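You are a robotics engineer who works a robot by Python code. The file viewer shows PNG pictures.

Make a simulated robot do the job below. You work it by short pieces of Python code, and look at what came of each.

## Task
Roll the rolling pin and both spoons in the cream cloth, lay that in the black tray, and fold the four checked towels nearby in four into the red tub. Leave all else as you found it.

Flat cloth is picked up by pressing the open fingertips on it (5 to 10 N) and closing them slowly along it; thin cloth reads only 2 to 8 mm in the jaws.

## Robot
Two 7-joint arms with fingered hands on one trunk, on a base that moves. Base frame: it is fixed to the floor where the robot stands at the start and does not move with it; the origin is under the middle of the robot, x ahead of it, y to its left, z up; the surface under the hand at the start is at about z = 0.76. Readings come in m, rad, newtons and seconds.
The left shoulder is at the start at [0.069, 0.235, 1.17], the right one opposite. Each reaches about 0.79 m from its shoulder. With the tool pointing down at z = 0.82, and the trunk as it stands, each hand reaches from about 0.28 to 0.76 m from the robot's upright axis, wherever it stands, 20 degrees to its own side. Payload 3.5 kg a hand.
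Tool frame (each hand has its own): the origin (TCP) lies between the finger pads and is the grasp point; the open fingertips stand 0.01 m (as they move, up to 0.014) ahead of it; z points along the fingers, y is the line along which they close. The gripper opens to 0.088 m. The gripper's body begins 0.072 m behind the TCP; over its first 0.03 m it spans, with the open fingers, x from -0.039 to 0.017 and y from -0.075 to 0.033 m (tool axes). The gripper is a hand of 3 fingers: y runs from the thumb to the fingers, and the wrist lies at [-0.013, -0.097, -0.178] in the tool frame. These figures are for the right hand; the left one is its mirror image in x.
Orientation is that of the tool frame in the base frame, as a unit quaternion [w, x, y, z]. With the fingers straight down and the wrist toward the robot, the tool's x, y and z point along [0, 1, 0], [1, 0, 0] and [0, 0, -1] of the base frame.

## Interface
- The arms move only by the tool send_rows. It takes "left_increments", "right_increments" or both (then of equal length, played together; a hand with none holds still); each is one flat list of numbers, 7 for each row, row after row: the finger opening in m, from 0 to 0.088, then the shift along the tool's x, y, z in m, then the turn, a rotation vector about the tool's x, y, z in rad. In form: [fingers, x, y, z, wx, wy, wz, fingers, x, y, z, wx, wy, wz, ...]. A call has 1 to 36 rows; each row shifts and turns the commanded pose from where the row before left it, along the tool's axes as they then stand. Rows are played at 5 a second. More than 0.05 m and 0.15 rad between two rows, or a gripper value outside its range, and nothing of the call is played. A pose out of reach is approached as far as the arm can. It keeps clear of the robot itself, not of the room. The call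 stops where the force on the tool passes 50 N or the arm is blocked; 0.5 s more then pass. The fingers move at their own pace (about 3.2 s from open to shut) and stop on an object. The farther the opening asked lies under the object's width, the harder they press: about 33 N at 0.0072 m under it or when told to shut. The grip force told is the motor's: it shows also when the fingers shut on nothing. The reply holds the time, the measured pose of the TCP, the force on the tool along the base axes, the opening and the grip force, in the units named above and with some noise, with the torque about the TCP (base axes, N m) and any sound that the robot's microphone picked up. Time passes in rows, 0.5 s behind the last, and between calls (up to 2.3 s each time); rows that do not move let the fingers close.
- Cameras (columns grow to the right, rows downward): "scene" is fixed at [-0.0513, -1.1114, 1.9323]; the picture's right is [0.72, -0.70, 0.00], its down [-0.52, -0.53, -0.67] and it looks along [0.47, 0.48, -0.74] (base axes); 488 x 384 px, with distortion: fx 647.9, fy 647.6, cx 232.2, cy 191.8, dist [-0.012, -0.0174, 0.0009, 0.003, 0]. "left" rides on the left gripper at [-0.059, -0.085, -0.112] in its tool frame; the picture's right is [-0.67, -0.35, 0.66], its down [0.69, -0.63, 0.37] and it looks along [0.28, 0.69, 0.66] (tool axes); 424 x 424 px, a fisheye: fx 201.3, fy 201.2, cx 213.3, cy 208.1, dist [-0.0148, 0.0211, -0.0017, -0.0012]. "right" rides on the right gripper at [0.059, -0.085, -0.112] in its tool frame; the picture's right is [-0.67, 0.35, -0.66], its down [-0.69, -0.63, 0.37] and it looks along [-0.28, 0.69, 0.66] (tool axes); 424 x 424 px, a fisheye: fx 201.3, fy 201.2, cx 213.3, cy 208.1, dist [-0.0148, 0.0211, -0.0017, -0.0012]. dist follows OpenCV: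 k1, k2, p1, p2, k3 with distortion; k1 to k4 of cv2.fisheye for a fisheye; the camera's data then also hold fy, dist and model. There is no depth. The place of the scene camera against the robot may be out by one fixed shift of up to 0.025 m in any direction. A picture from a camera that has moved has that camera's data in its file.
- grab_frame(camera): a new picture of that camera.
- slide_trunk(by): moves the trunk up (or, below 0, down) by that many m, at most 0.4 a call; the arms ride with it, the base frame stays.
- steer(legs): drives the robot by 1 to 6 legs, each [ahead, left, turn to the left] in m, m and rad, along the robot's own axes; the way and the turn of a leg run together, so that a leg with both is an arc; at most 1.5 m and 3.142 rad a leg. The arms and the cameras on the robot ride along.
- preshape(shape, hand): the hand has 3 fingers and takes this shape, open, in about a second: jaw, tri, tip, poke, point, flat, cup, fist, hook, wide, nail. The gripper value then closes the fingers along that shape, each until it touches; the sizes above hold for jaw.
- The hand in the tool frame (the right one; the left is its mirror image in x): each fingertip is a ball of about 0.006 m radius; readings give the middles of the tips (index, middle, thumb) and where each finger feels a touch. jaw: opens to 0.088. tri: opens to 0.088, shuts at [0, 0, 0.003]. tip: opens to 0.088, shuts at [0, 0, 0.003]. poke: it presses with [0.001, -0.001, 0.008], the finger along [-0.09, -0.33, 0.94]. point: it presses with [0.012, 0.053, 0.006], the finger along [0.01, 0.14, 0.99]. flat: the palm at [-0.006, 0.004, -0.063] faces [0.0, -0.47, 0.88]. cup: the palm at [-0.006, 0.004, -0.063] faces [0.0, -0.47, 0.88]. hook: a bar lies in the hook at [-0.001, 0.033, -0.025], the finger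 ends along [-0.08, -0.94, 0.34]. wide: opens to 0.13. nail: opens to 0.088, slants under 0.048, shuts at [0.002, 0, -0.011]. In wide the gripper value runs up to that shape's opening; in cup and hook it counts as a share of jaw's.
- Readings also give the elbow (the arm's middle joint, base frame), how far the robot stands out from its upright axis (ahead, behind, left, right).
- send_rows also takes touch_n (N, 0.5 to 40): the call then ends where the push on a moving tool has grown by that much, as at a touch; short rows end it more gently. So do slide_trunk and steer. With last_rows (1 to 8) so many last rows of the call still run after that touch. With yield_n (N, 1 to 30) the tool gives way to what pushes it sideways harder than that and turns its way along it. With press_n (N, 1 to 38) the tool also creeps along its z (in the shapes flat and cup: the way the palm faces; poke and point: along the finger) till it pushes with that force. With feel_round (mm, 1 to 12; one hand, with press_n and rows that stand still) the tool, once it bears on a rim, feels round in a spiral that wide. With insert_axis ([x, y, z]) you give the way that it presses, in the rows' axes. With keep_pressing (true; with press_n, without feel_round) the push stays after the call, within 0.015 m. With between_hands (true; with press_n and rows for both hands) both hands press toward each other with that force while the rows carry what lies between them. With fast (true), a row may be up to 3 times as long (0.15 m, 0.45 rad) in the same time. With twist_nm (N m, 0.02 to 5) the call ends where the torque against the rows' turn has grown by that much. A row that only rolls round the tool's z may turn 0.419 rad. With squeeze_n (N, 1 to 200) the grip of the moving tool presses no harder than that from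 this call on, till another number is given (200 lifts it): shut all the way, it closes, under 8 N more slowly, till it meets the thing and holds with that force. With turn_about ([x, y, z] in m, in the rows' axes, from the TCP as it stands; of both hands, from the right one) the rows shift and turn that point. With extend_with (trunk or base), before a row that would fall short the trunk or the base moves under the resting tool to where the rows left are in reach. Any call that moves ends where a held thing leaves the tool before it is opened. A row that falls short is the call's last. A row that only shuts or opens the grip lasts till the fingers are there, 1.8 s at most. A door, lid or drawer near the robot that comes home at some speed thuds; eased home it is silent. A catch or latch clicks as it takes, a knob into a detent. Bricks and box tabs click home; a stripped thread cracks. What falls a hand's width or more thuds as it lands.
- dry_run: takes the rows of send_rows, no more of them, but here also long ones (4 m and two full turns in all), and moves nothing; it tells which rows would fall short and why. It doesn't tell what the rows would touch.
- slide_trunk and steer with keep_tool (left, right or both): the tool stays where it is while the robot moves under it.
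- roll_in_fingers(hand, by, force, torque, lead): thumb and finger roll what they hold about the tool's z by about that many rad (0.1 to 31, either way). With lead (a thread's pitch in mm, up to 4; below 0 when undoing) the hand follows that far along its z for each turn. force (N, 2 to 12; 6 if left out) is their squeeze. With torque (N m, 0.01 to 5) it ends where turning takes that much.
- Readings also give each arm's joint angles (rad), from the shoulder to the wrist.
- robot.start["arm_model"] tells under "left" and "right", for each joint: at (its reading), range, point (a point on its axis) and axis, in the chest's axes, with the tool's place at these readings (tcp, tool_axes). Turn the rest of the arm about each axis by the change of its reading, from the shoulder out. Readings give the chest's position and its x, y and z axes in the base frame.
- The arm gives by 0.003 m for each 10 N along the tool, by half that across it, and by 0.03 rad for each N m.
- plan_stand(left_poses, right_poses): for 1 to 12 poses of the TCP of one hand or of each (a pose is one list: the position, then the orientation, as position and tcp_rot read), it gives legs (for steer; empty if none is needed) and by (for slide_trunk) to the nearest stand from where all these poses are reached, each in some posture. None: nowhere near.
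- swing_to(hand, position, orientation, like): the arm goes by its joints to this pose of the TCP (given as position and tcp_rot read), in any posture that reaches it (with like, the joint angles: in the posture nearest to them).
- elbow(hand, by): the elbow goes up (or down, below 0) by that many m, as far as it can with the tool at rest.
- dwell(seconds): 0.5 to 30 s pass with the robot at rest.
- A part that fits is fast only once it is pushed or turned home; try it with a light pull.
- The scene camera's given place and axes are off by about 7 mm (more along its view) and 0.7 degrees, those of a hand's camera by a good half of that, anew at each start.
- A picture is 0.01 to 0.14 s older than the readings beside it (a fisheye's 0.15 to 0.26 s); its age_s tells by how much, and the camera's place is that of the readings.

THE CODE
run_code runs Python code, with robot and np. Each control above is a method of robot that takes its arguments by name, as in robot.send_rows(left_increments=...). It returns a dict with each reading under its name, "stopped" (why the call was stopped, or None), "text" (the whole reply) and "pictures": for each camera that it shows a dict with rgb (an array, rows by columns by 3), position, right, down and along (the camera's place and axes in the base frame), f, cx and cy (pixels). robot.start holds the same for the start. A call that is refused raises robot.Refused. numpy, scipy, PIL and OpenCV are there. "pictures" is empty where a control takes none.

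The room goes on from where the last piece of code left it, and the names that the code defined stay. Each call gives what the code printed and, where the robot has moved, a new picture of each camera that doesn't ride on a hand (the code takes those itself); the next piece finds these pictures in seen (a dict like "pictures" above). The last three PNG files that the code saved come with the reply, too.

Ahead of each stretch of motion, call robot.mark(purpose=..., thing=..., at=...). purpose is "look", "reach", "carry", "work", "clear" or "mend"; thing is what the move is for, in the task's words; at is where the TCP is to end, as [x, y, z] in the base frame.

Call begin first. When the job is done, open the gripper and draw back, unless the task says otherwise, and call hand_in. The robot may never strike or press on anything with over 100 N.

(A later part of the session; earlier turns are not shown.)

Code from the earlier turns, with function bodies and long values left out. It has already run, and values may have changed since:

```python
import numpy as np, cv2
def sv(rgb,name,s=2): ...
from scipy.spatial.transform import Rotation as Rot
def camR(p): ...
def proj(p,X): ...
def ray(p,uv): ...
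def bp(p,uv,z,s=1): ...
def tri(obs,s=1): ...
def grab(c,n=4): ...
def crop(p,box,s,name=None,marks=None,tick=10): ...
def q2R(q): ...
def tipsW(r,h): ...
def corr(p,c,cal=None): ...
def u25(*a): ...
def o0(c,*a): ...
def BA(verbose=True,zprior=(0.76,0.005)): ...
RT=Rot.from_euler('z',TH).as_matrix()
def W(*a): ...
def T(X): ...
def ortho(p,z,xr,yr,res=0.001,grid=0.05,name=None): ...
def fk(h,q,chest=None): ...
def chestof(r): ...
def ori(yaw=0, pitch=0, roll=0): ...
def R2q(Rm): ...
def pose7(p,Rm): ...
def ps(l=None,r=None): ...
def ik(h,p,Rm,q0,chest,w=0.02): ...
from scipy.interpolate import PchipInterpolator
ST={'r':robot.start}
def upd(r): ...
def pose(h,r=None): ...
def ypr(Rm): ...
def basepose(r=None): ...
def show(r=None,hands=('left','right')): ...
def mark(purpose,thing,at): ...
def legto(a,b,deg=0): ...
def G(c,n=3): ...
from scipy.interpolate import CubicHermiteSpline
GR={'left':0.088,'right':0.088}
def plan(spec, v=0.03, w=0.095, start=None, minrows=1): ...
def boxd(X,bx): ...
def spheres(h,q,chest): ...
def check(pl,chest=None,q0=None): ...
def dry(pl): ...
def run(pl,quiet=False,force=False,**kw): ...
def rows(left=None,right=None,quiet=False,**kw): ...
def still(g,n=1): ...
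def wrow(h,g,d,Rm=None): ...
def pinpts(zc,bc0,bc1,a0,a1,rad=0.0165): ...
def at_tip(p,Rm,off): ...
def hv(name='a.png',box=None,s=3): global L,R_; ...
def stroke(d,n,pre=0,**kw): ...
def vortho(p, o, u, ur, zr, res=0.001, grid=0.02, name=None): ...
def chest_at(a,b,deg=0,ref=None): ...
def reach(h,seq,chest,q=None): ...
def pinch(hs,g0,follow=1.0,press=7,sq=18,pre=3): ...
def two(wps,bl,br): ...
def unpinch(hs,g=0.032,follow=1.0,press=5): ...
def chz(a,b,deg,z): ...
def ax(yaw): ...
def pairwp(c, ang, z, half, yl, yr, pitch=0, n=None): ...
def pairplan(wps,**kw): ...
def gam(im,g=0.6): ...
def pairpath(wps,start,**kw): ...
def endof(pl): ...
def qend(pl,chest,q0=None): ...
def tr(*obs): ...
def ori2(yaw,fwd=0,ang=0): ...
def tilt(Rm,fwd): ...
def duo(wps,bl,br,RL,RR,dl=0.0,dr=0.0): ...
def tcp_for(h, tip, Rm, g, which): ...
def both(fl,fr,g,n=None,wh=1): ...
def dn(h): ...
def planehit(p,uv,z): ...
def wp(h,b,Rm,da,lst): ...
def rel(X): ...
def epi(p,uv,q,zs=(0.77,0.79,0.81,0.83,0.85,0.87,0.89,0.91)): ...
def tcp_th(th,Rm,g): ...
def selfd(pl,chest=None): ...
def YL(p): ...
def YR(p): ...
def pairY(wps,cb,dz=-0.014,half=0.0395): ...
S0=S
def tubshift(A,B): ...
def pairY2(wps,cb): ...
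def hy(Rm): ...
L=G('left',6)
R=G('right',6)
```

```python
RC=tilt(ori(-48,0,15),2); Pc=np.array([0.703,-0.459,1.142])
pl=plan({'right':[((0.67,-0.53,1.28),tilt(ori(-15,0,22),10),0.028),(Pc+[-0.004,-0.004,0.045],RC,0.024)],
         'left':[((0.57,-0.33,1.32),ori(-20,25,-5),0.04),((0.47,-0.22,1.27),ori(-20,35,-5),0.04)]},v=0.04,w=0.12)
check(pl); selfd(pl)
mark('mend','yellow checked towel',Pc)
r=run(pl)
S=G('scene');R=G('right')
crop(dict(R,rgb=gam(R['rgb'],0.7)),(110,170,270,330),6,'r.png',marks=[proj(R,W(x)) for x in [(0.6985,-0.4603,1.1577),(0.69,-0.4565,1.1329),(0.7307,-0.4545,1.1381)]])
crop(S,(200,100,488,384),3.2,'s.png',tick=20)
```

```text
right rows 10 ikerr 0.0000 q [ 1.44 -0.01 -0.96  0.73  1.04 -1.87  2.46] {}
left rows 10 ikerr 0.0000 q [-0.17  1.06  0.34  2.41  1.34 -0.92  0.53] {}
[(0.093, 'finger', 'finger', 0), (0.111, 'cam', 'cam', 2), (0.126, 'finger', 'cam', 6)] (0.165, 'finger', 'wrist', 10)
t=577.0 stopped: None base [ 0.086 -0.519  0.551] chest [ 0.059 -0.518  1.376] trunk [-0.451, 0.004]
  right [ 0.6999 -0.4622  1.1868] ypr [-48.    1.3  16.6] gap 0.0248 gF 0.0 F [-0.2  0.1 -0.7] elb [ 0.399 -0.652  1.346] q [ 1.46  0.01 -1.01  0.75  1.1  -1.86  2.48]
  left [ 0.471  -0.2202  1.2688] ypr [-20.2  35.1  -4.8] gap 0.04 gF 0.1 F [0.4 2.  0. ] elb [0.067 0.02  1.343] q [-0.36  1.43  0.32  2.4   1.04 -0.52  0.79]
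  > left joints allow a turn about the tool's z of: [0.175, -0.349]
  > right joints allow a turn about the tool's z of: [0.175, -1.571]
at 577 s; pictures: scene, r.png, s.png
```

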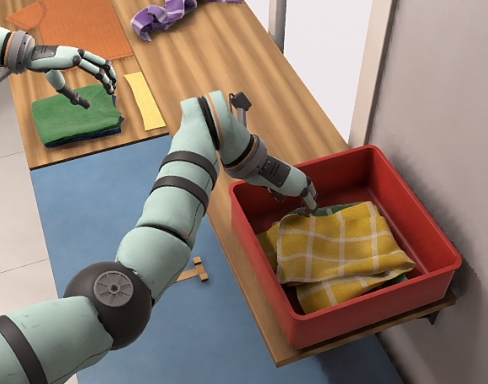

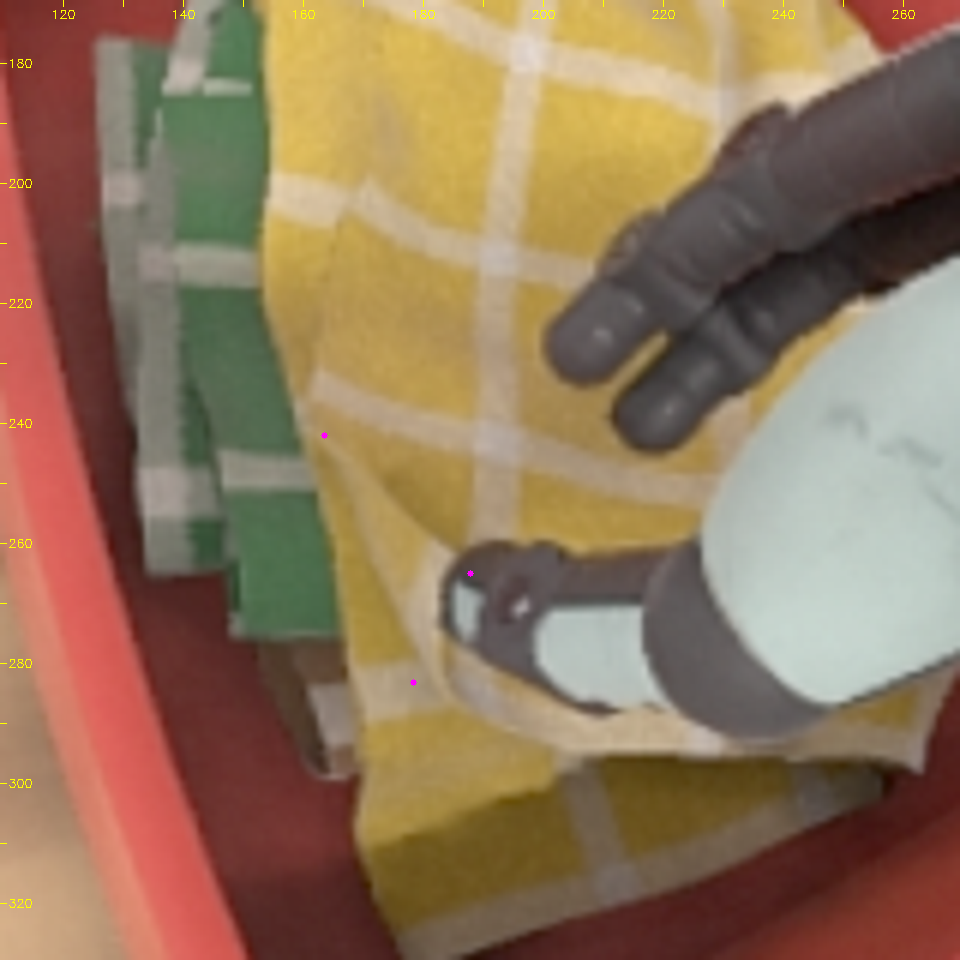

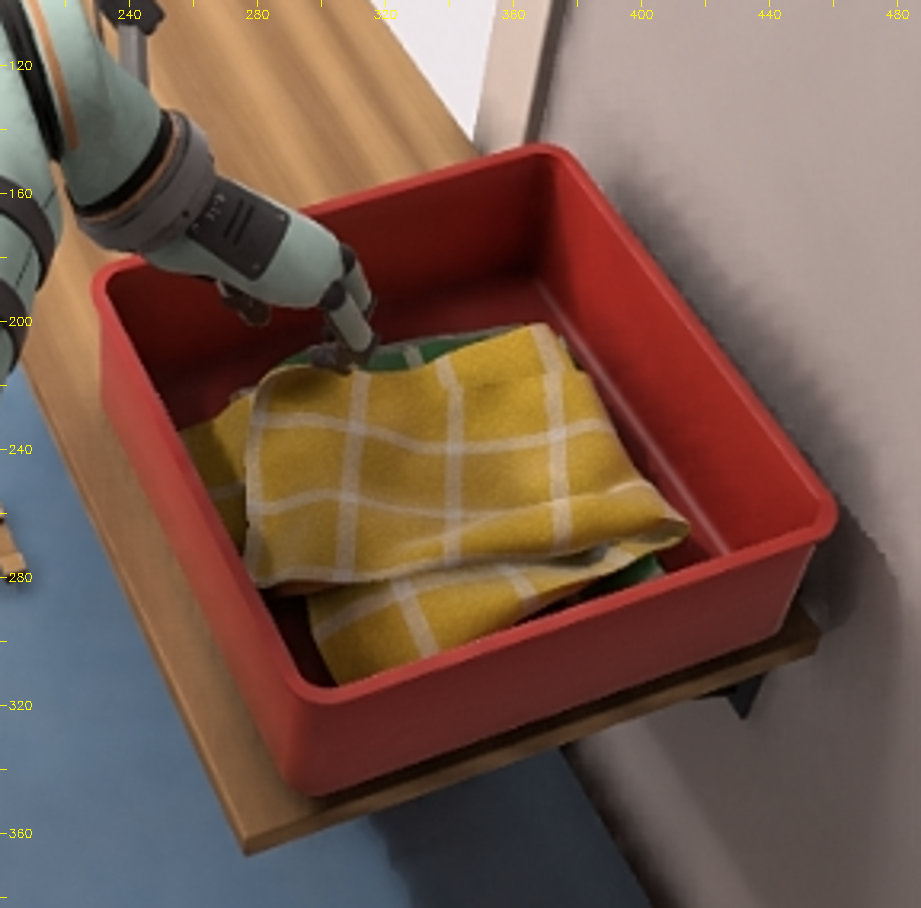

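```python
Pc=np.array([0.704,-0.460,1.1425])
pl=plan({'right':[(Pc,RC,0.024,5),(Pc+[0.002,-0.002,-0.001],RC,0,5),(None,None,0,1)]},v=0.015)
pl['right']['rows'][5:,0]=0
r=run(pl,squeeze_n=20)
S=G('scene');R=G('right')
crop(dict(R,rgb=gam(R['rgb'],0.7)),(130,180,270,320),7,'r.png')
```

```text
t=581.8 stopped: None base [ 0.086 -0.519  0.551] chest [ 0.059 -0.518  1.376] trunk [-0.451, 0.004]
  right [ 0.7061 -0.4622  1.1415] ypr [-48.1   1.4  16.4] gap 0.0 gF 19.5 F [ 0.2  2.4 -0.1] elb [ 0.393 -0.637  1.351] q [ 1.52 -0.03 -1.35  0.59  1.28 -1.61  2.46]
  > right joints allow a turn about the tool's z of: [0.0, -1.571]
at 582 s; pictures: scene, r.png
```

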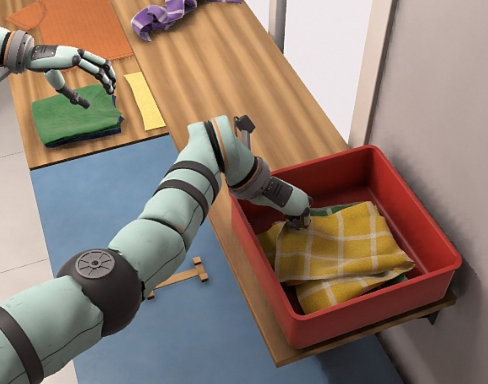

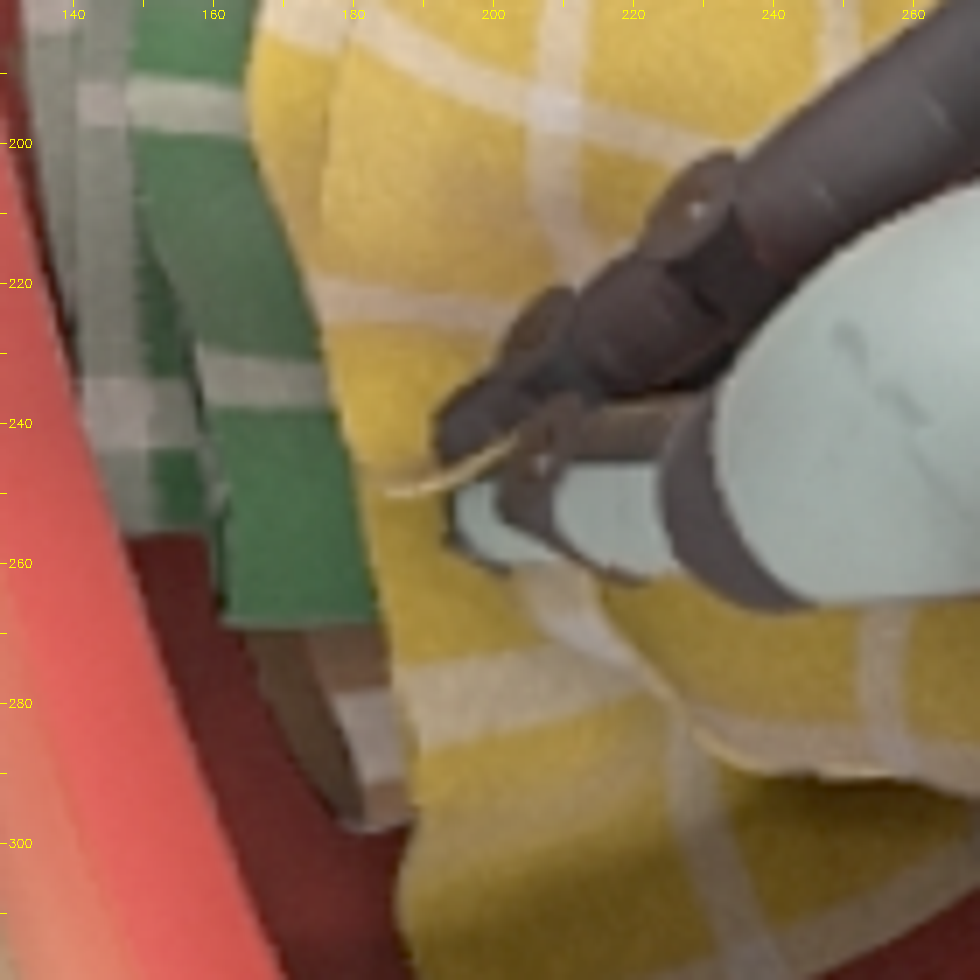

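```python
mark('mend','yellow checked towel',(0.70,-0.53,1.63))
pl=plan({'right':[((0.712,-0.475,1.19),tilt(ori(-40,0,15),5),0),((0.735,-0.52,1.38),ori(-15,28,20),0),((0.71,-0.535,1.63),ori(-5,48,15),0)]},v=0.03)
check(pl)
r=run(pl)
S=G('scene');R=G('right');L=G('left')
crop(S,(200,0,488,384),2.6,'s.png',tick=20)
crop(L,(0,0,424,424),2.2,'l.png',tick=20)
print(tubshift(S0,S))
```

```text
right rows 17 ikerr 0.0000 q [ 1.99  0.71 -1.17  1.26  1.08 -1.24  1.61] {'tubN': (0.016, 'wrist', 0), 'tubL': (0.023, 'wrist', 0)}
t=585.7 stopped: None base [ 0.086 -0.519  0.551] chest [ 0.058 -0.519  1.377] trunk [-0.451, 0.004]
  right [ 0.7102 -0.537   1.63  ] ypr [-5.4 48.  15.3] gap 0.0 gF 20.0 F [-0.7  0.  -1.6] elb [ 0.375 -0.803  1.556] q [ 2.    0.71 -1.17  1.26  1.08 -1.26  1.62]
  > right joints allow a turn about the tool's z of: [1.047, -1.396]
[-0.02  0.28]
at 586 s; pictures: scene, s.png, l.png
```

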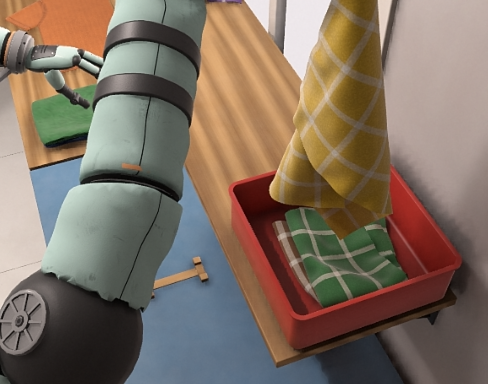

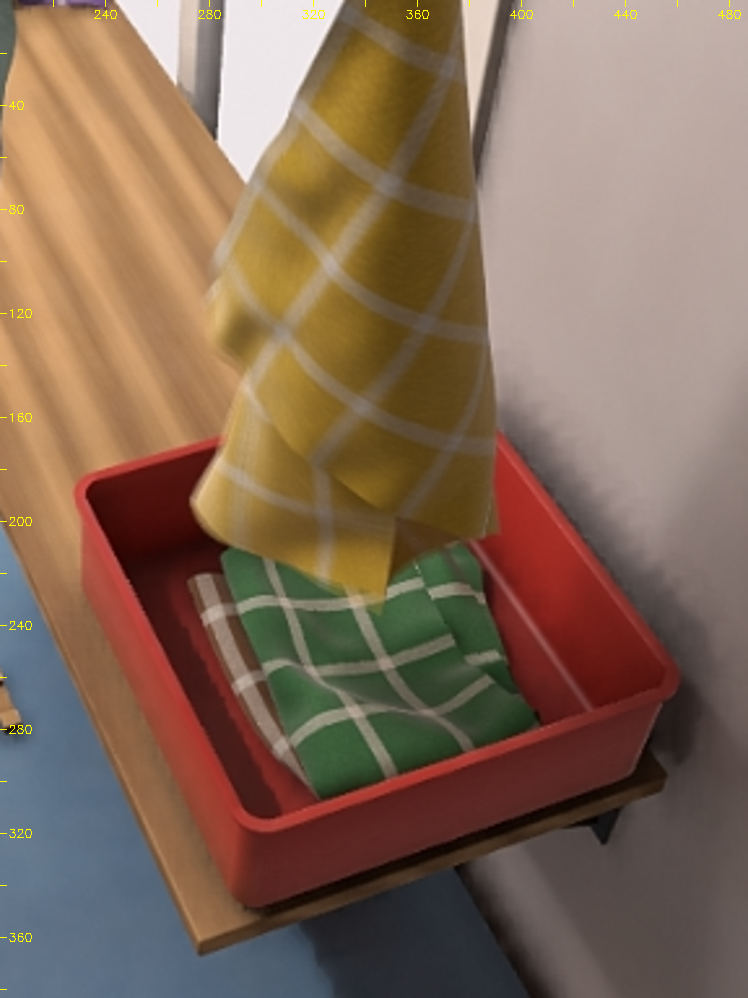

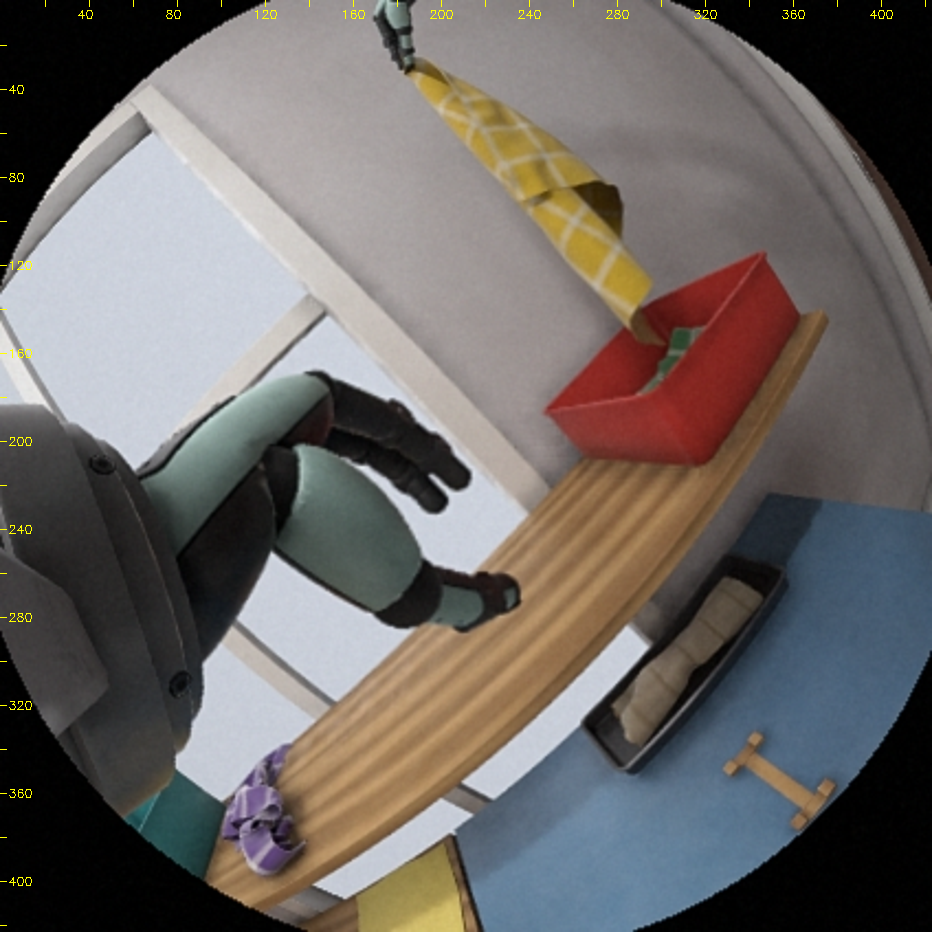

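```python
mark('carry','yellow checked towel',(0.29,-0.12,1.34))
pl=plan({'right':[((0.67,-0.54,1.68),ori(-5,52,15),0),((0.53,-0.56,1.66),ori(-5,52,18),0),((0.47,-0.58,1.50),ori(-8,35,22),0),((0.455,-0.585,1.34),ori(-10,18,25),0)]},v=0.04)
check(pl)
r=run(pl,quiet=True)
r=upd(robot.steer(legs=[legto(-0.08,-0.05,0)])); show(r)
S=G('scene');R=G('right');L=G('left')
crop(S,(0,0,244,384),2.6,'s.png',tick=20)
crop(L,(0,0,424,424),2.2,'l.png',tick=20)
crop(R,(0,0,424,424),2.2,'r.png',tick=20)
```

```text
right rows 14 ikerr 0.0145 q [ 1.06  0.58 -0.53  2.46  1.86 -2.81  2.8 ] {}
NOT RUN: right hand would fall short: row 13, 14 (row 13: joint 4, 6 at its end (1 is at the shoulder); short by 0.031 m and 0.052 rad; the last pose is in reach with the trunk moved by -0.05 m; with extend_with the robot looks for a place from which the rows are in reach)
Traceback (most recent call last):
  File "code257", line 4, in <module>
    r=run(pl,quiet=True)
  File "code11", line 72, in run
    if 'every row is in reach' not in t: print('NOT RUN:',t); raise Exception('out of reach')
                                                              ^^^^^^^^^^^^^^^^^^^^^^^^^^^^^^^
Exception: out of reach
at 586 s; pictures: scene
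```

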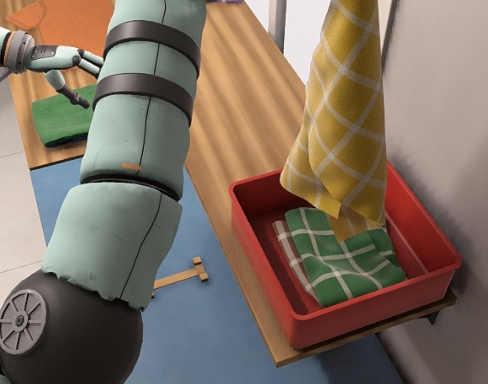

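```python
pl=plan({'right':[((0.69,-0.545,1.675),ori(-5,50,15),0),((0.60,-0.57,1.68),ori(-5,45,18),0)]},v=0.035)
check(pl)
r=run(pl,quiet=True)
r=upd(robot.steer(legs=[legto(-0.10,-0.05,0)])); show(r)
p,_=pose('right')
pl=plan({'right':[((0.37,-0.10,1.52),ori(-8,30,22),0),((0.32,-0.10,1.29),ori(-10,18,25),0)]},v=0.04)
check(pl); print(dry(pl))
```

```text
right rows 5 ikerr 0.0000 q [ 2.1   0.96 -1.09  1.58  1.4  -1.5   1.72] {}
t=593.6 stopped: None base [-0.1   -0.045  0.093] chest [-0.13  -0.044  1.375] trunk [-0.45, 0.005]
  left [0.2852 0.2522 1.2686] ypr [-20.6  35.1  -5. ] gap 0.04 gF 0.0 F [-0.5 -0.8  1.3] elb [-0.117  0.493  1.343] q [-0.36  1.43  0.32  2.4   1.05 -0.51  0.79]
  right [ 0.4125 -0.0974  1.6803] ypr [-5.1 45.  17.7] gap 0.0 gF 20.5 F [-0.6  0.3 -2.1] elb [ 0.14  -0.389  1.59 ] q [ 2.11  0.95 -1.09  1.57  1.41 -1.51  1.72]
right rows 11 ikerr 0.0000 q [ 1.57  1.03 -1.38  2.41  1.12 -1.67  2.66] {}
every row is in reach
at 594 s; pictures: scene
```

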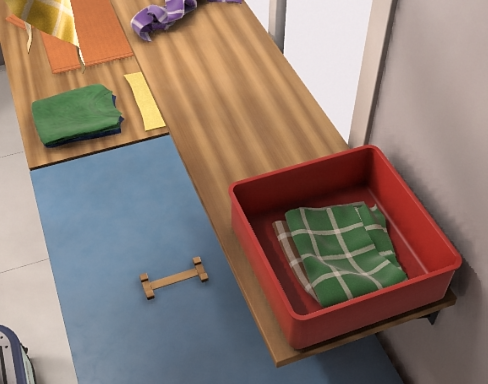

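```python
pl=plan({'right':[((0.37,-0.11,1.52),ori(-6,30,22),0),((0.305,-0.13,1.27),ori(-5,15,25),0)],
         'left':[((0.27,0.21,1.14),ori(-25,32,-8),0.04),((0.235,0.13,0.96),ori(-30,30,-12),0.04)]},v=0.04)
check(pl)
mark('carry','yellow checked towel',(0.305,-0.13,1.27))
r=run(pl)
r=upd(robot.dwell(seconds=0.5))
S=G('scene');R=G('right');L=G('left')
crop(S,(0,0,244,384),2.6,'s.png',tick=20)
crop(L,(0,0,424,424),2.2,'l.png',tick=20)
crop(R,(40,180,300,424),3.6,'r.png',tick=20)
```

```text
right rows 11 ikerr 0.0005 q [ 1.04  1.03 -0.88  2.46  1.13 -1.71  2.28] {}
left rows 11 ikerr 0.0000 q [-0.1   0.88 -0.67  1.93  0.61 -0.1   0.23] {}
t=597.0 stopped: None base [-0.1   -0.045  0.093] chest [-0.129 -0.047  1.375] trunk [-0.45, 0.005]
  right [ 0.3062 -0.1314  1.2694] ypr [-5.  14.8 25.2] gap 0.0 gF 20.3 F [-0.1  0.3  2.8] elb [ 0.145 -0.491  1.436] q [ 1.44  1.17 -1.32  2.48  1.04 -1.48  2.47]
  left [0.2357 0.1286 0.9606] ypr [-29.6  30.1 -12.1] gap 0.04 gF 0.1 F [-1.3  1.4 -0.1] elb [-0.101  0.415  1.17 ] q [-0.11  0.88 -0.67  1.94  0.57 -0.09  0.27]
  > left joints allow a turn about the tool's z of: [4.189, -1.047]
  > right joints allow a turn about the tool's z of: [0.349, -5.934]
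at 598 s; pictures: scene, s.png, l.png, r.png
```

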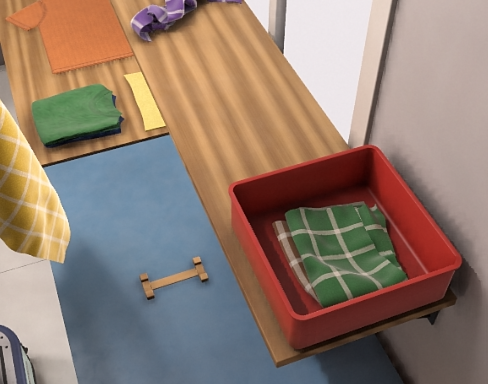

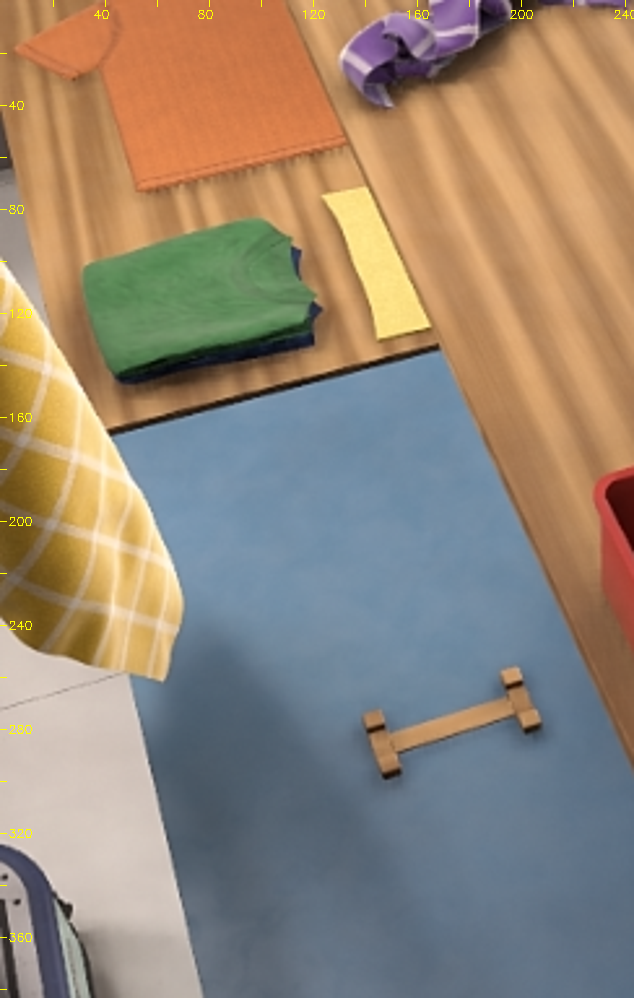

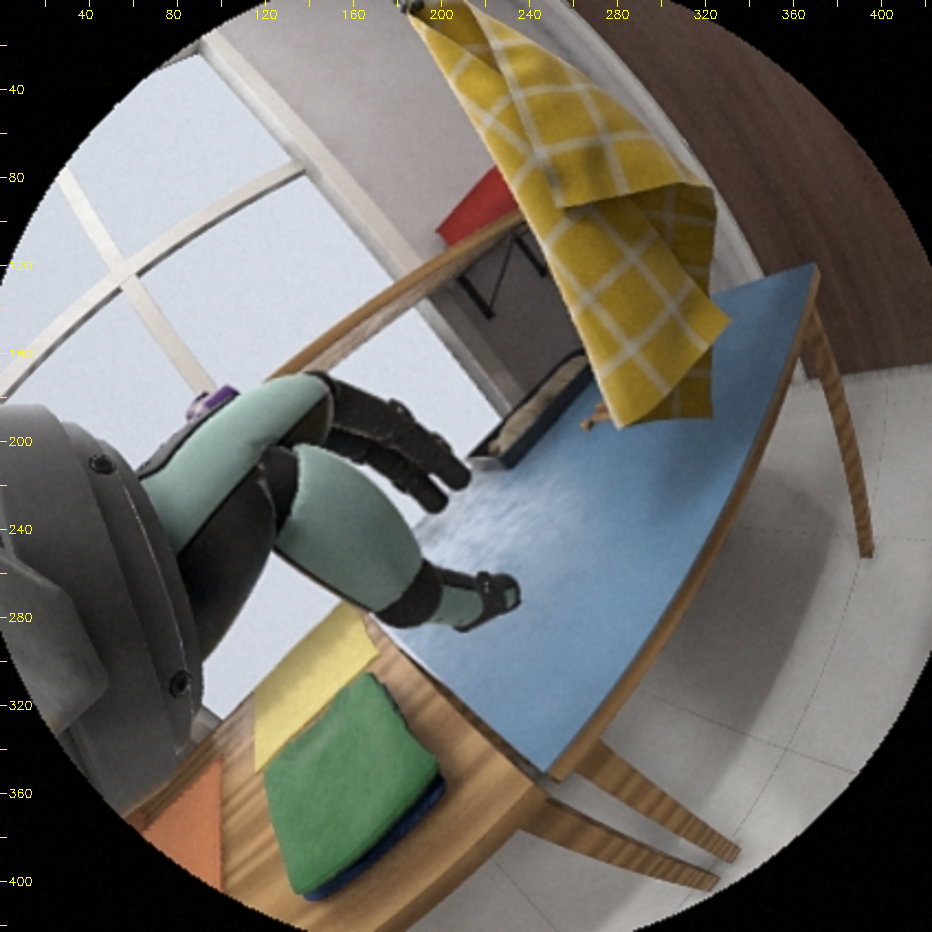

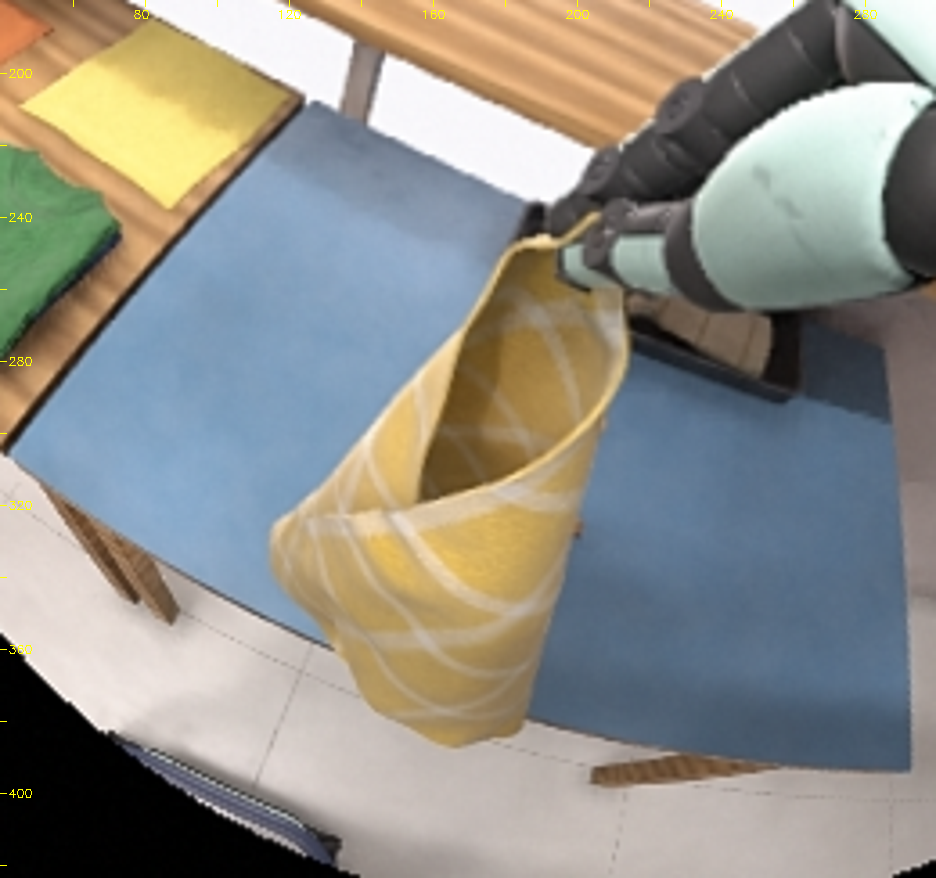

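```python
def onsphere(p,uv,c,rad):
    d=RT.T@ray(p,uv); d=d/np.linalg.norm(d); o=T(p['position']); bq=d@(o-c); cq=(o-c)@(o-c)-rad**2; D=bq*bq-cq
    if D<0: return [np.round(o-bq*d,3)]
    return [np.round(o+(-bq+s*np.sqrt(D))*d,3) for s in (-1,1)]
apex=pose('right')[0]
for nm,uv,m in [('B',(330.5,145),(0.385,0)),('v1 end',(318,160),(0.385,0.037)),('v2 end',(300,179),(0.385,0.086)),('fold end',(281,193),(0.385,0.135)),('edge7',(316,125),(0.343,0)),('v1x7',(301,143),(0.343,0.037)),('v1x6',(283,117),(0.294,0.037)),('A',(322,188),(0.385,0.28)),('D',(255,93),(0,0.28))]:
    print(nm,onsphere(L,uv,apex,np.hypot(m[0]-0.012,m[1]-0.012)))
tr((L,(322,188)),(S,(62,261)))
crop(L,(230,60,350,210),6.5,'l.png')
```

```text
B [array([0.161, 0.049, 0.977]), array([ 0.274, -0.154,  0.898])]
v1 end [array([0.177, 0.048, 0.968]), array([ 0.283, -0.107,  0.897])]
v2 end [array([0.19 , 0.061, 0.963]), array([ 0.295, -0.054,  0.897])]
fold end [array([0.178, 0.095, 0.975]), array([ 0.328, -0.033,  0.89 ])]
edge7 [array([ 0.202, -0.018,  0.976]), array([ 0.286, -0.162,  0.94 ])]
v1x7 [array([ 0.245, -0.037,  0.957]), array([ 0.281, -0.085,  0.942])]
v1x6 [array([ 0.297, -0.102,  0.987])]
A [array([0.075, 0.192, 1.04 ]), array([ 0.337, -0.15 ,  0.812])]
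D [array([ 0.243, -0.013,  1.037]), array([ 0.429, -0.239,  1.056])]
[ 0.3369 -0.1533  0.8092] [array([ 1.1, -0.1]), array([ 0.8, -0.8])]
at 598 s; pictures: l.png
```

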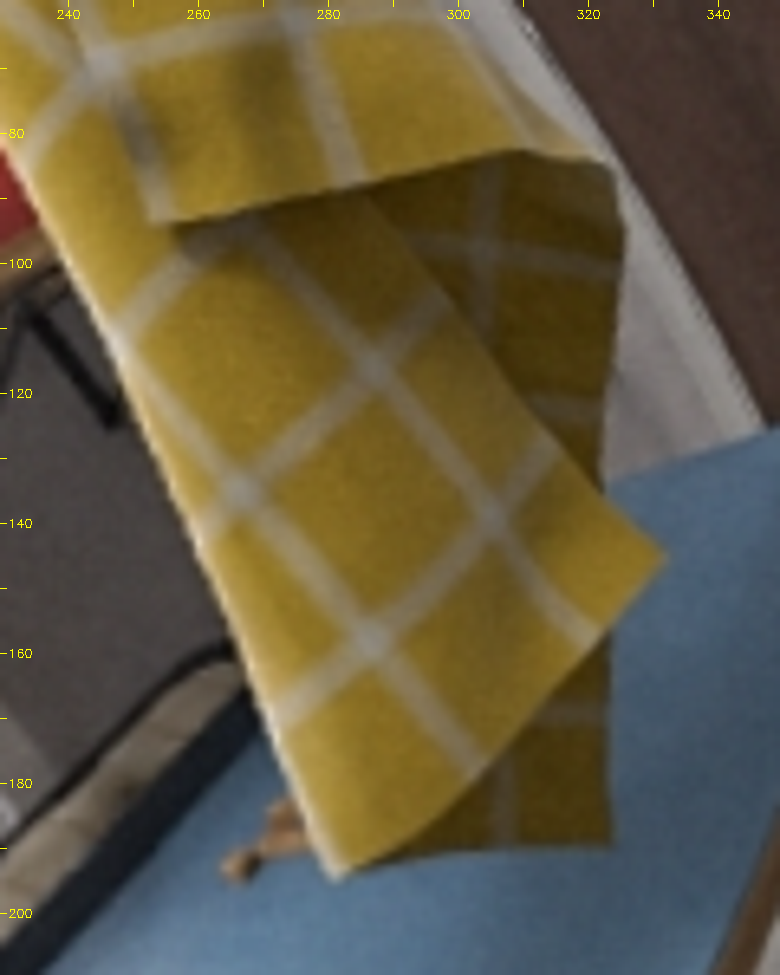

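```python
def oriP(yaw,pitch,roll): return ori(yaw,pitch,roll)
RB=ori(-12,132,0); print(np.round(RB,2), ypr(RB))
ch=chz(-0.085,-0.045,0,1.205)
qL=np.array(ST['r']['left_joint angles'])
reach('left',[((0.235,0.13,0.96),ori(-30,30,-12)),((0.26,0.06,0.96),ori(-20,80,-5)),((0.29,0.0,0.98),ori(-14,115,0)),((0.30,-0.02,1.05),RB)],ch,q=qL)
reach('right',[((0.306,-0.13,1.27),ori(-5,15,25)),((0.335,-0.02,1.40),ori(-5,15,25))],ch,q=np.array(ST['r']['right_joint angles']))
```

```text
[[ 0.21 -0.65  0.73]
 [ 0.98  0.14 -0.15]
 [ 0.    0.74  0.67]] [ 168.   48. -180.]
left [0.235 0.13  0.96 ] [-30.  30. -12.] err 0.000 0.00 q [-0.18  1.09 -0.33  2.46  0.74 -0.56  0.65] elb [-0.09  0.46  1.06] wr [0.11 0.26 1.06]
left [0.26 0.06 0.96] [-20.  80.  -5.] err 0.000 0.00 q [-0.36  0.34 -0.49  2.03  0.07  0.56 -0.22] elb [-0.17  0.28  0.93] wr [0.09 0.15 0.9 ]
left [0.29 0.   0.98] [166.  65. 180.] err 0.000 0.00 q [-0.03 -0.01 -0.53  1.39 -0.35  1.55 -0.74] elb [-0.06  0.18  0.9 ] wr [0.18 0.04 0.82]
left [ 0.3  -0.02  1.05] [ 168.   48. -180.] err 0.000 0.00 q [ 0.16 -0.08 -0.5   1.3  -0.49  1.79 -0.9 ] elb [-0.    0.15  0.91] wr [0.24 0.01 0.86]
right [ 0.306 -0.13   1.27 ] [-5. 15. 25.] err 0.000 0.00 q [ 1.83  1.29 -1.1   2.33  1.71 -1.52  2.24] elb [ 0.12 -0.49  1.36] wr [ 0.17 -0.2   1.4 ]
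right [ 0.335 -0.02   1.4  ] [-5. 15. 25.] err 0.000 0.00 q [ 2.15  0.87 -1.13  1.73  1.93 -1.7   2.15] elb [ 0.16 -0.36  1.43] wr [ 0.19 -0.09  1.53]
at 598 s; pictures: none, as the robot has not moved
```

```python
def eul_near(Rm,ref):
    e=ypr(Rm); c=[e,np.array([e[0]+180,180-e[1],e[2]+180])]
    c=[ref+((x-ref+180)%360-180) for x in c]
    return min(c,key=lambda x:np.abs(x-ref).sum())
def plane(spec,v=0.03,w=0.095,start=None):
    # like plan, but orientations are Euler triples (yaw,pitch,roll), pitch may pass 90
    hs=list(spec); n=len(spec[hs[0]]); K={}
    for h in hs:
        p,Rm=(start or {}).get(h) or pose(h)
        first=next((np.array(x[1],float) for x in spec[h] if x[1] is not None),ypr(Rm))
        K[h]=[(np.array(p),eul_near(Rm,first),GR[h])]
        for wp_ in spec[h]:
            pp,ee,gg=K[h][-1]
            K[h].append((pp if wp_[0] is None else np.array(wp_[0],float), ee if wp_[1] is None else np.array(wp_[1],float), gg if len(wp_)<3 or wp_[2] is None else wp_[2]))
    dur=[]
    for i in range(n):
        d=1
        for h in hs:
            a,b=K[h][i],K[h][i+1]
            d=max(d,np.linalg.norm(b[0]-a[0])/v,Rot.from_matrix(ori(*a[1]).T@ori(*b[1])).magnitude()/w)
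            if len(spec[h][i])>3: d=max(d,spec[h][i][3])
        dur.append(d)
    for it in range(30):
        t=np.r_[0,np.cumsum(dur)]; N=int(np.ceil(t[-1]-1e-6)); t=t*N/t[-1]; out={}; ok=True
        for h in hs:
            Y=np.array([np.r_[k[0],k[1]] for k in K[h]]); dY=PchipInterpolator(t,Y).derivative()(t); dY[0]*=0.3; dY[-1]*=0.2
            Ys=CubicHermiteSpline(t,Y,dY)(np.arange(N+1)); g=np.interp(np.arange(N+1),t,[k[2] for k in K[h]])
            Rs=[ori(*e) for e in Ys[:,3:]]; rw=[]
            for k in range(N):
                d=Rs[k].T@(Ys[k+1,:3]-Ys[k,:3]); rv=Rot.from_matrix(Rs[k].T@Rs[k+1]).as_rotvec()
                if np.linalg.norm(d)>0.0495 or np.linalg.norm(rv)>0.148: ok=False
                rw.append([g[k+1],*d,*rv])
            out[h]=dict(rows=np.array(rw),P=Ys[:,:3],R=Rs)
        if ok: return out
        dur=[d*1.06 for d in dur]
    raise Exception('no plan')
mark('reach','corner of the yellow checked towel',(0.30,-0.02,0.995))
r=upd(robot.slide_trunk(by=-0.16,keep_tool='both')); show(r)
pl=plane({'right':[((0.32,-0.075,1.35),(-5,15,25),0),((0.335,-0.02,1.405),(-5,15,25),0)],
          'left':[((0.265,0.06,0.965),(-20,80,-5),0.045),((0.295,-0.015,0.995),(-12,130,0),0.045)]},v=0.03,w=0.12)
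check(pl); print(dry(pl))
```

```text
t=600.8 stopped: None base [-0.1   -0.045  0.093] chest [-0.106 -0.047  1.214] trunk [-0.29, 0.165]
  left [0.2359 0.1287 0.9617] ypr [-29.7  30.1 -11.9] gap 0.04 gF 0.2 F [-1.2  0.1 -0.4] elb [-0.099  0.451  1.056] q [-0.18  1.05 -0.27  2.48  0.74 -0.57  0.61]
  right [ 0.307  -0.1312  1.2705] ypr [-5.  14.9 25.1] gap 0.0 gF 19.6 F [-0.9  1.8 -0.2] elb [ 0.127 -0.49   1.366] q [ 1.92  1.32 -1.12  2.37  1.72 -1.53  2.27]
right rows 16 ikerr 0.0000 q [ 2.25  0.9  -1.15  1.76  1.94 -1.71  2.18] {}
left rows 16 ikerr 0.0014 q [ 0.25 -0.04 -0.56  1.1  -0.54  2.05 -1.07] {'table': (0.043, 'wrist', 16)}
every row is in reach
at 601 s; pictures: scene
```

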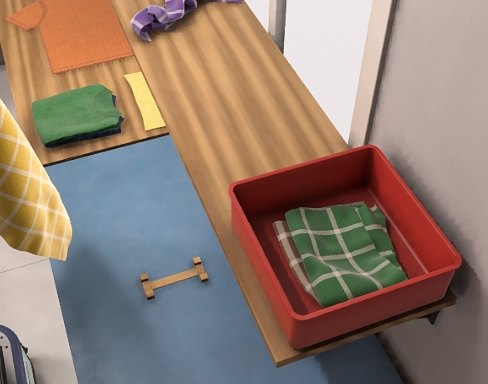

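```python
pl=plane({'right':[((0.335,-0.02,1.405),(-5,15,25),0),(None,None,0)],
          'left':[((0.25,0.07,0.96),(-20,85,-5),0.045),((0.292,-0.015,0.985),(-12,130,0),0.045)]},v=0.025,w=0.12)
r=run(pl)
r=upd(robot.dwell(seconds=0.5))
S=G('scene');R=G('right');L=G('left')
crop(S,(0,0,244,300),3,'s.png',tick=20)
crop(L,(0,0,424,424),2.2,'l.png',tick=20)
crop(R,(40,180,300,424),3.6,'r.png',tick=20)
```

```text
t=605.4 stopped: None base [-0.1   -0.045  0.093] chest [-0.106 -0.047  1.215] trunk [-0.29, 0.165]
  right [ 0.3343 -0.0198  1.4038] ypr [-5.2 15.2 25.2] gap 0.0 gF 20.0 F [ 0.9  1.  -0.7] elb [ 0.162 -0.366  1.44 ] q [ 2.26  0.9  -1.15  1.77  1.94 -1.71  2.2 ]
  left [ 0.2923 -0.0154  0.9823] ypr [168.   50.5 179.6] gap 0.0437 gF 0.1 F [-1.6  3.3 -0.8] elb [0.008 0.163 0.921] q [ 0.25 -0.04 -0.58  1.06 -0.56  2.1  -1.11]
  > left joints allow a turn about the tool's z of: [3.84, -0.524]
  > right joints allow a turn about the tool's z of: [1.047, -2.443]
at 606 s; pictures: scene, s.png, l.png, r.png
```

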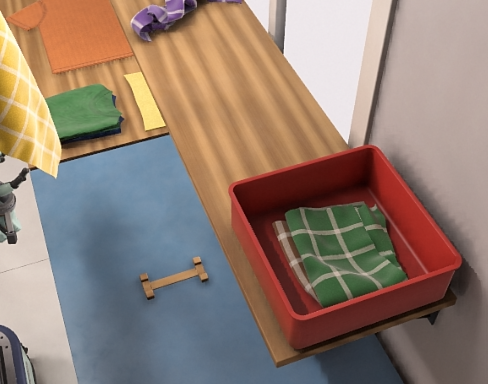

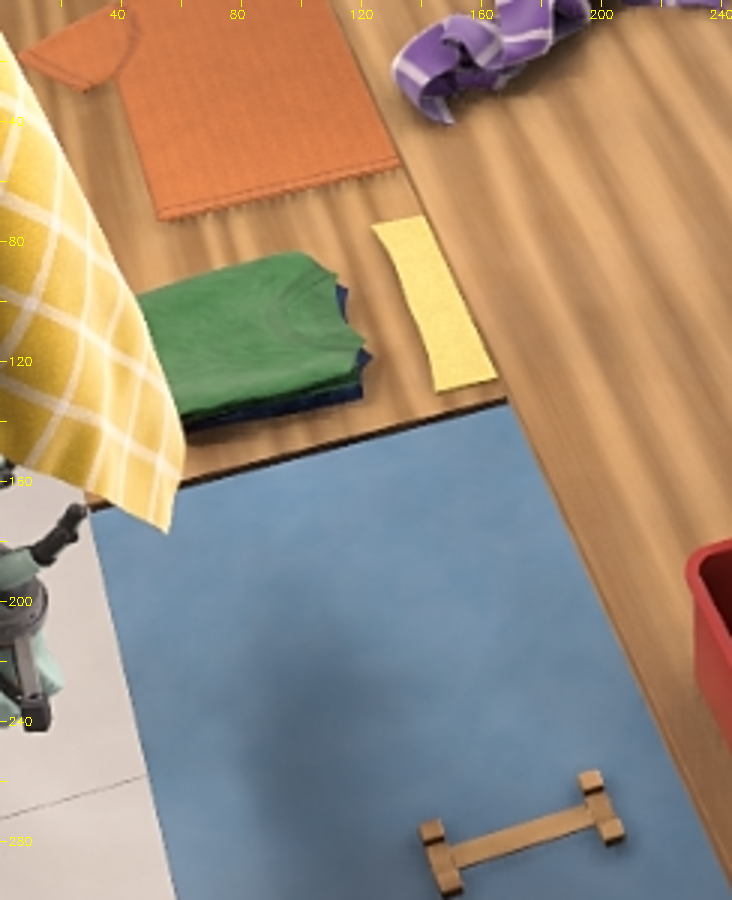

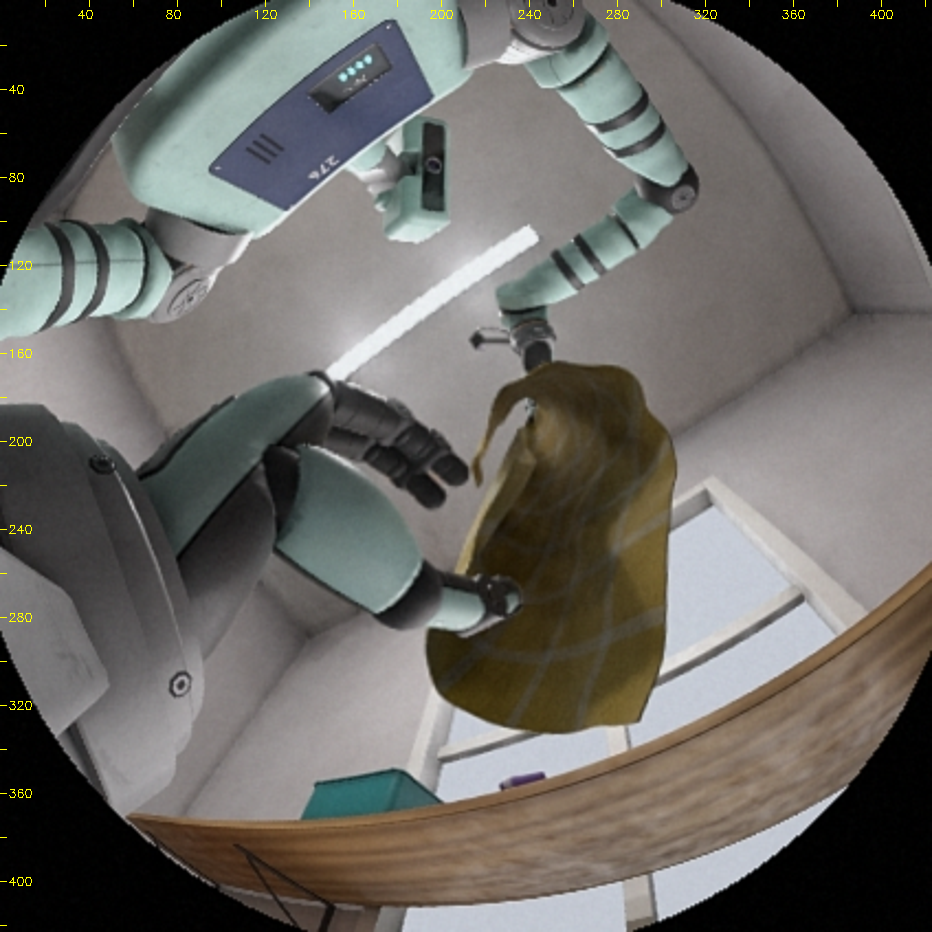

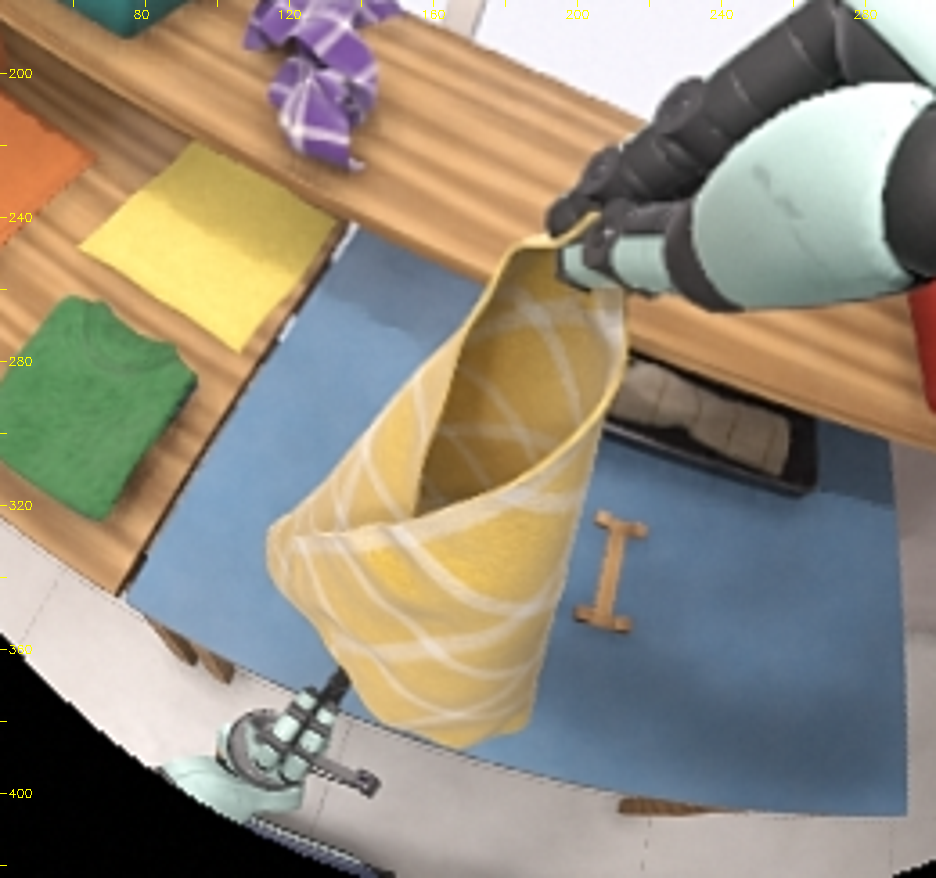

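```python
crop(dict(L,rgb=gam(L['rgb'],0.6)),(185,160,275,300),7,'l.png')
apex=pose('right')[0]
for uv,m in (((242,205),(0.385,0)),((225,225),(0.385,0.037)),((213,250),(0.385,0.086))): print(onsphere(L,uv,apex,np.hypot(m[0]-0.012,m[1]-0.012)))
print(proj(L,W(np.array([0.274,-0.154,0.898])+apex-[0.306,-0.131,1.269])))
```

```text
[array([ 0.29 , -0.043,  1.034]), array([0.438, 0.057, 1.754])]
[array([ 0.298, -0.018,  1.032]), array([0.464, 0.165, 1.701])]
[array([0.313, 0.005, 1.025]), array([0.51 , 0.247, 1.61 ])]
[248.0517 215.3878]
at 606 s; pictures: l.png
```

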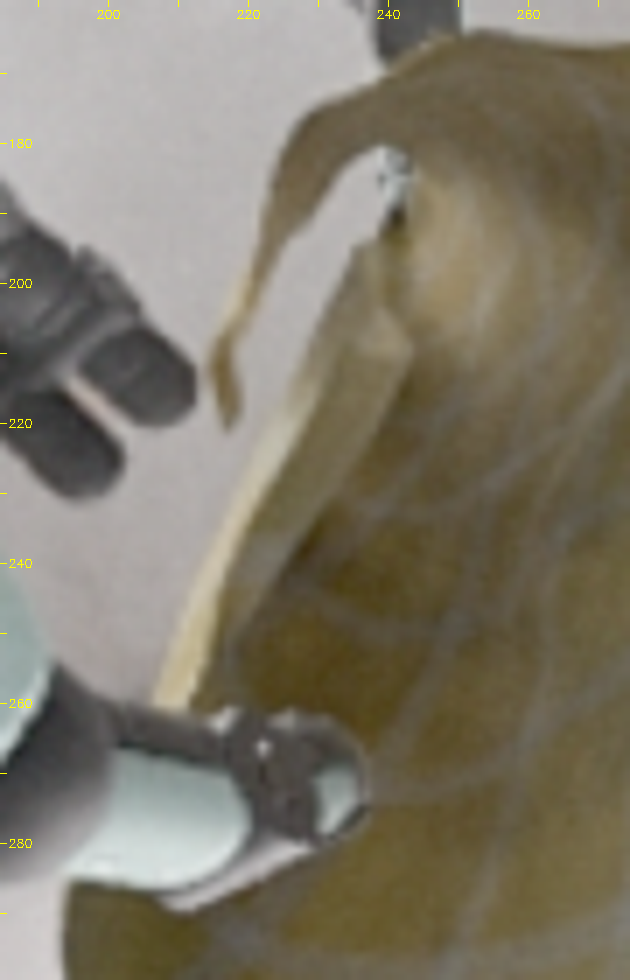

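```python
for uv in ((243,210),(230,234),(217,252)): print(planehit(L,uv,1.033))
PB=np.array([0.305,-0.024,1.056])
pl=plane({'left':[((0.303,-0.023,1.015),(-20,131,0),0.045),(PB,(-22,132,0),0.045,3)]},v=0.018)
check(pl)
mark('reach','corner of the yellow checked towel',PB)
r=run(pl)
S=G('scene');R=G('right');L=G('left')
crop(dict(L,rgb=gam(L['rgb'],0.6)),(150,150,290,310),6,'l.png')
crop(S,(0,60,100,220),5,'s.png')
```

```text
[ 0.295 -0.042  1.033]
[ 0.309 -0.017  1.033]
[0.319 0.006 1.033]
left rows 5 ikerr 0.0000 q [ 0.3   0.03 -0.61  1.31 -0.35  1.8  -0.84] {'table': (0.041, 'wrist', 0)}
t=607.6 stopped: None base [-0.1   -0.045  0.093] chest [-0.106 -0.047  1.215] trunk [-0.29, 0.165]
  left [ 0.3047 -0.0231  1.0565] ypr [ 158.    47.8 -179.9] gap 0.0437 gF 0.1 F [-1.7  3.4 -0.5] elb [0.024 0.187 0.924] q [ 0.3   0.06 -0.63  1.33 -0.33  1.8  -0.86]
  > left joints allow a turn about the tool's z of: [6.109, -4.014]
at 608 s; pictures: scene, l.png, s.png
```

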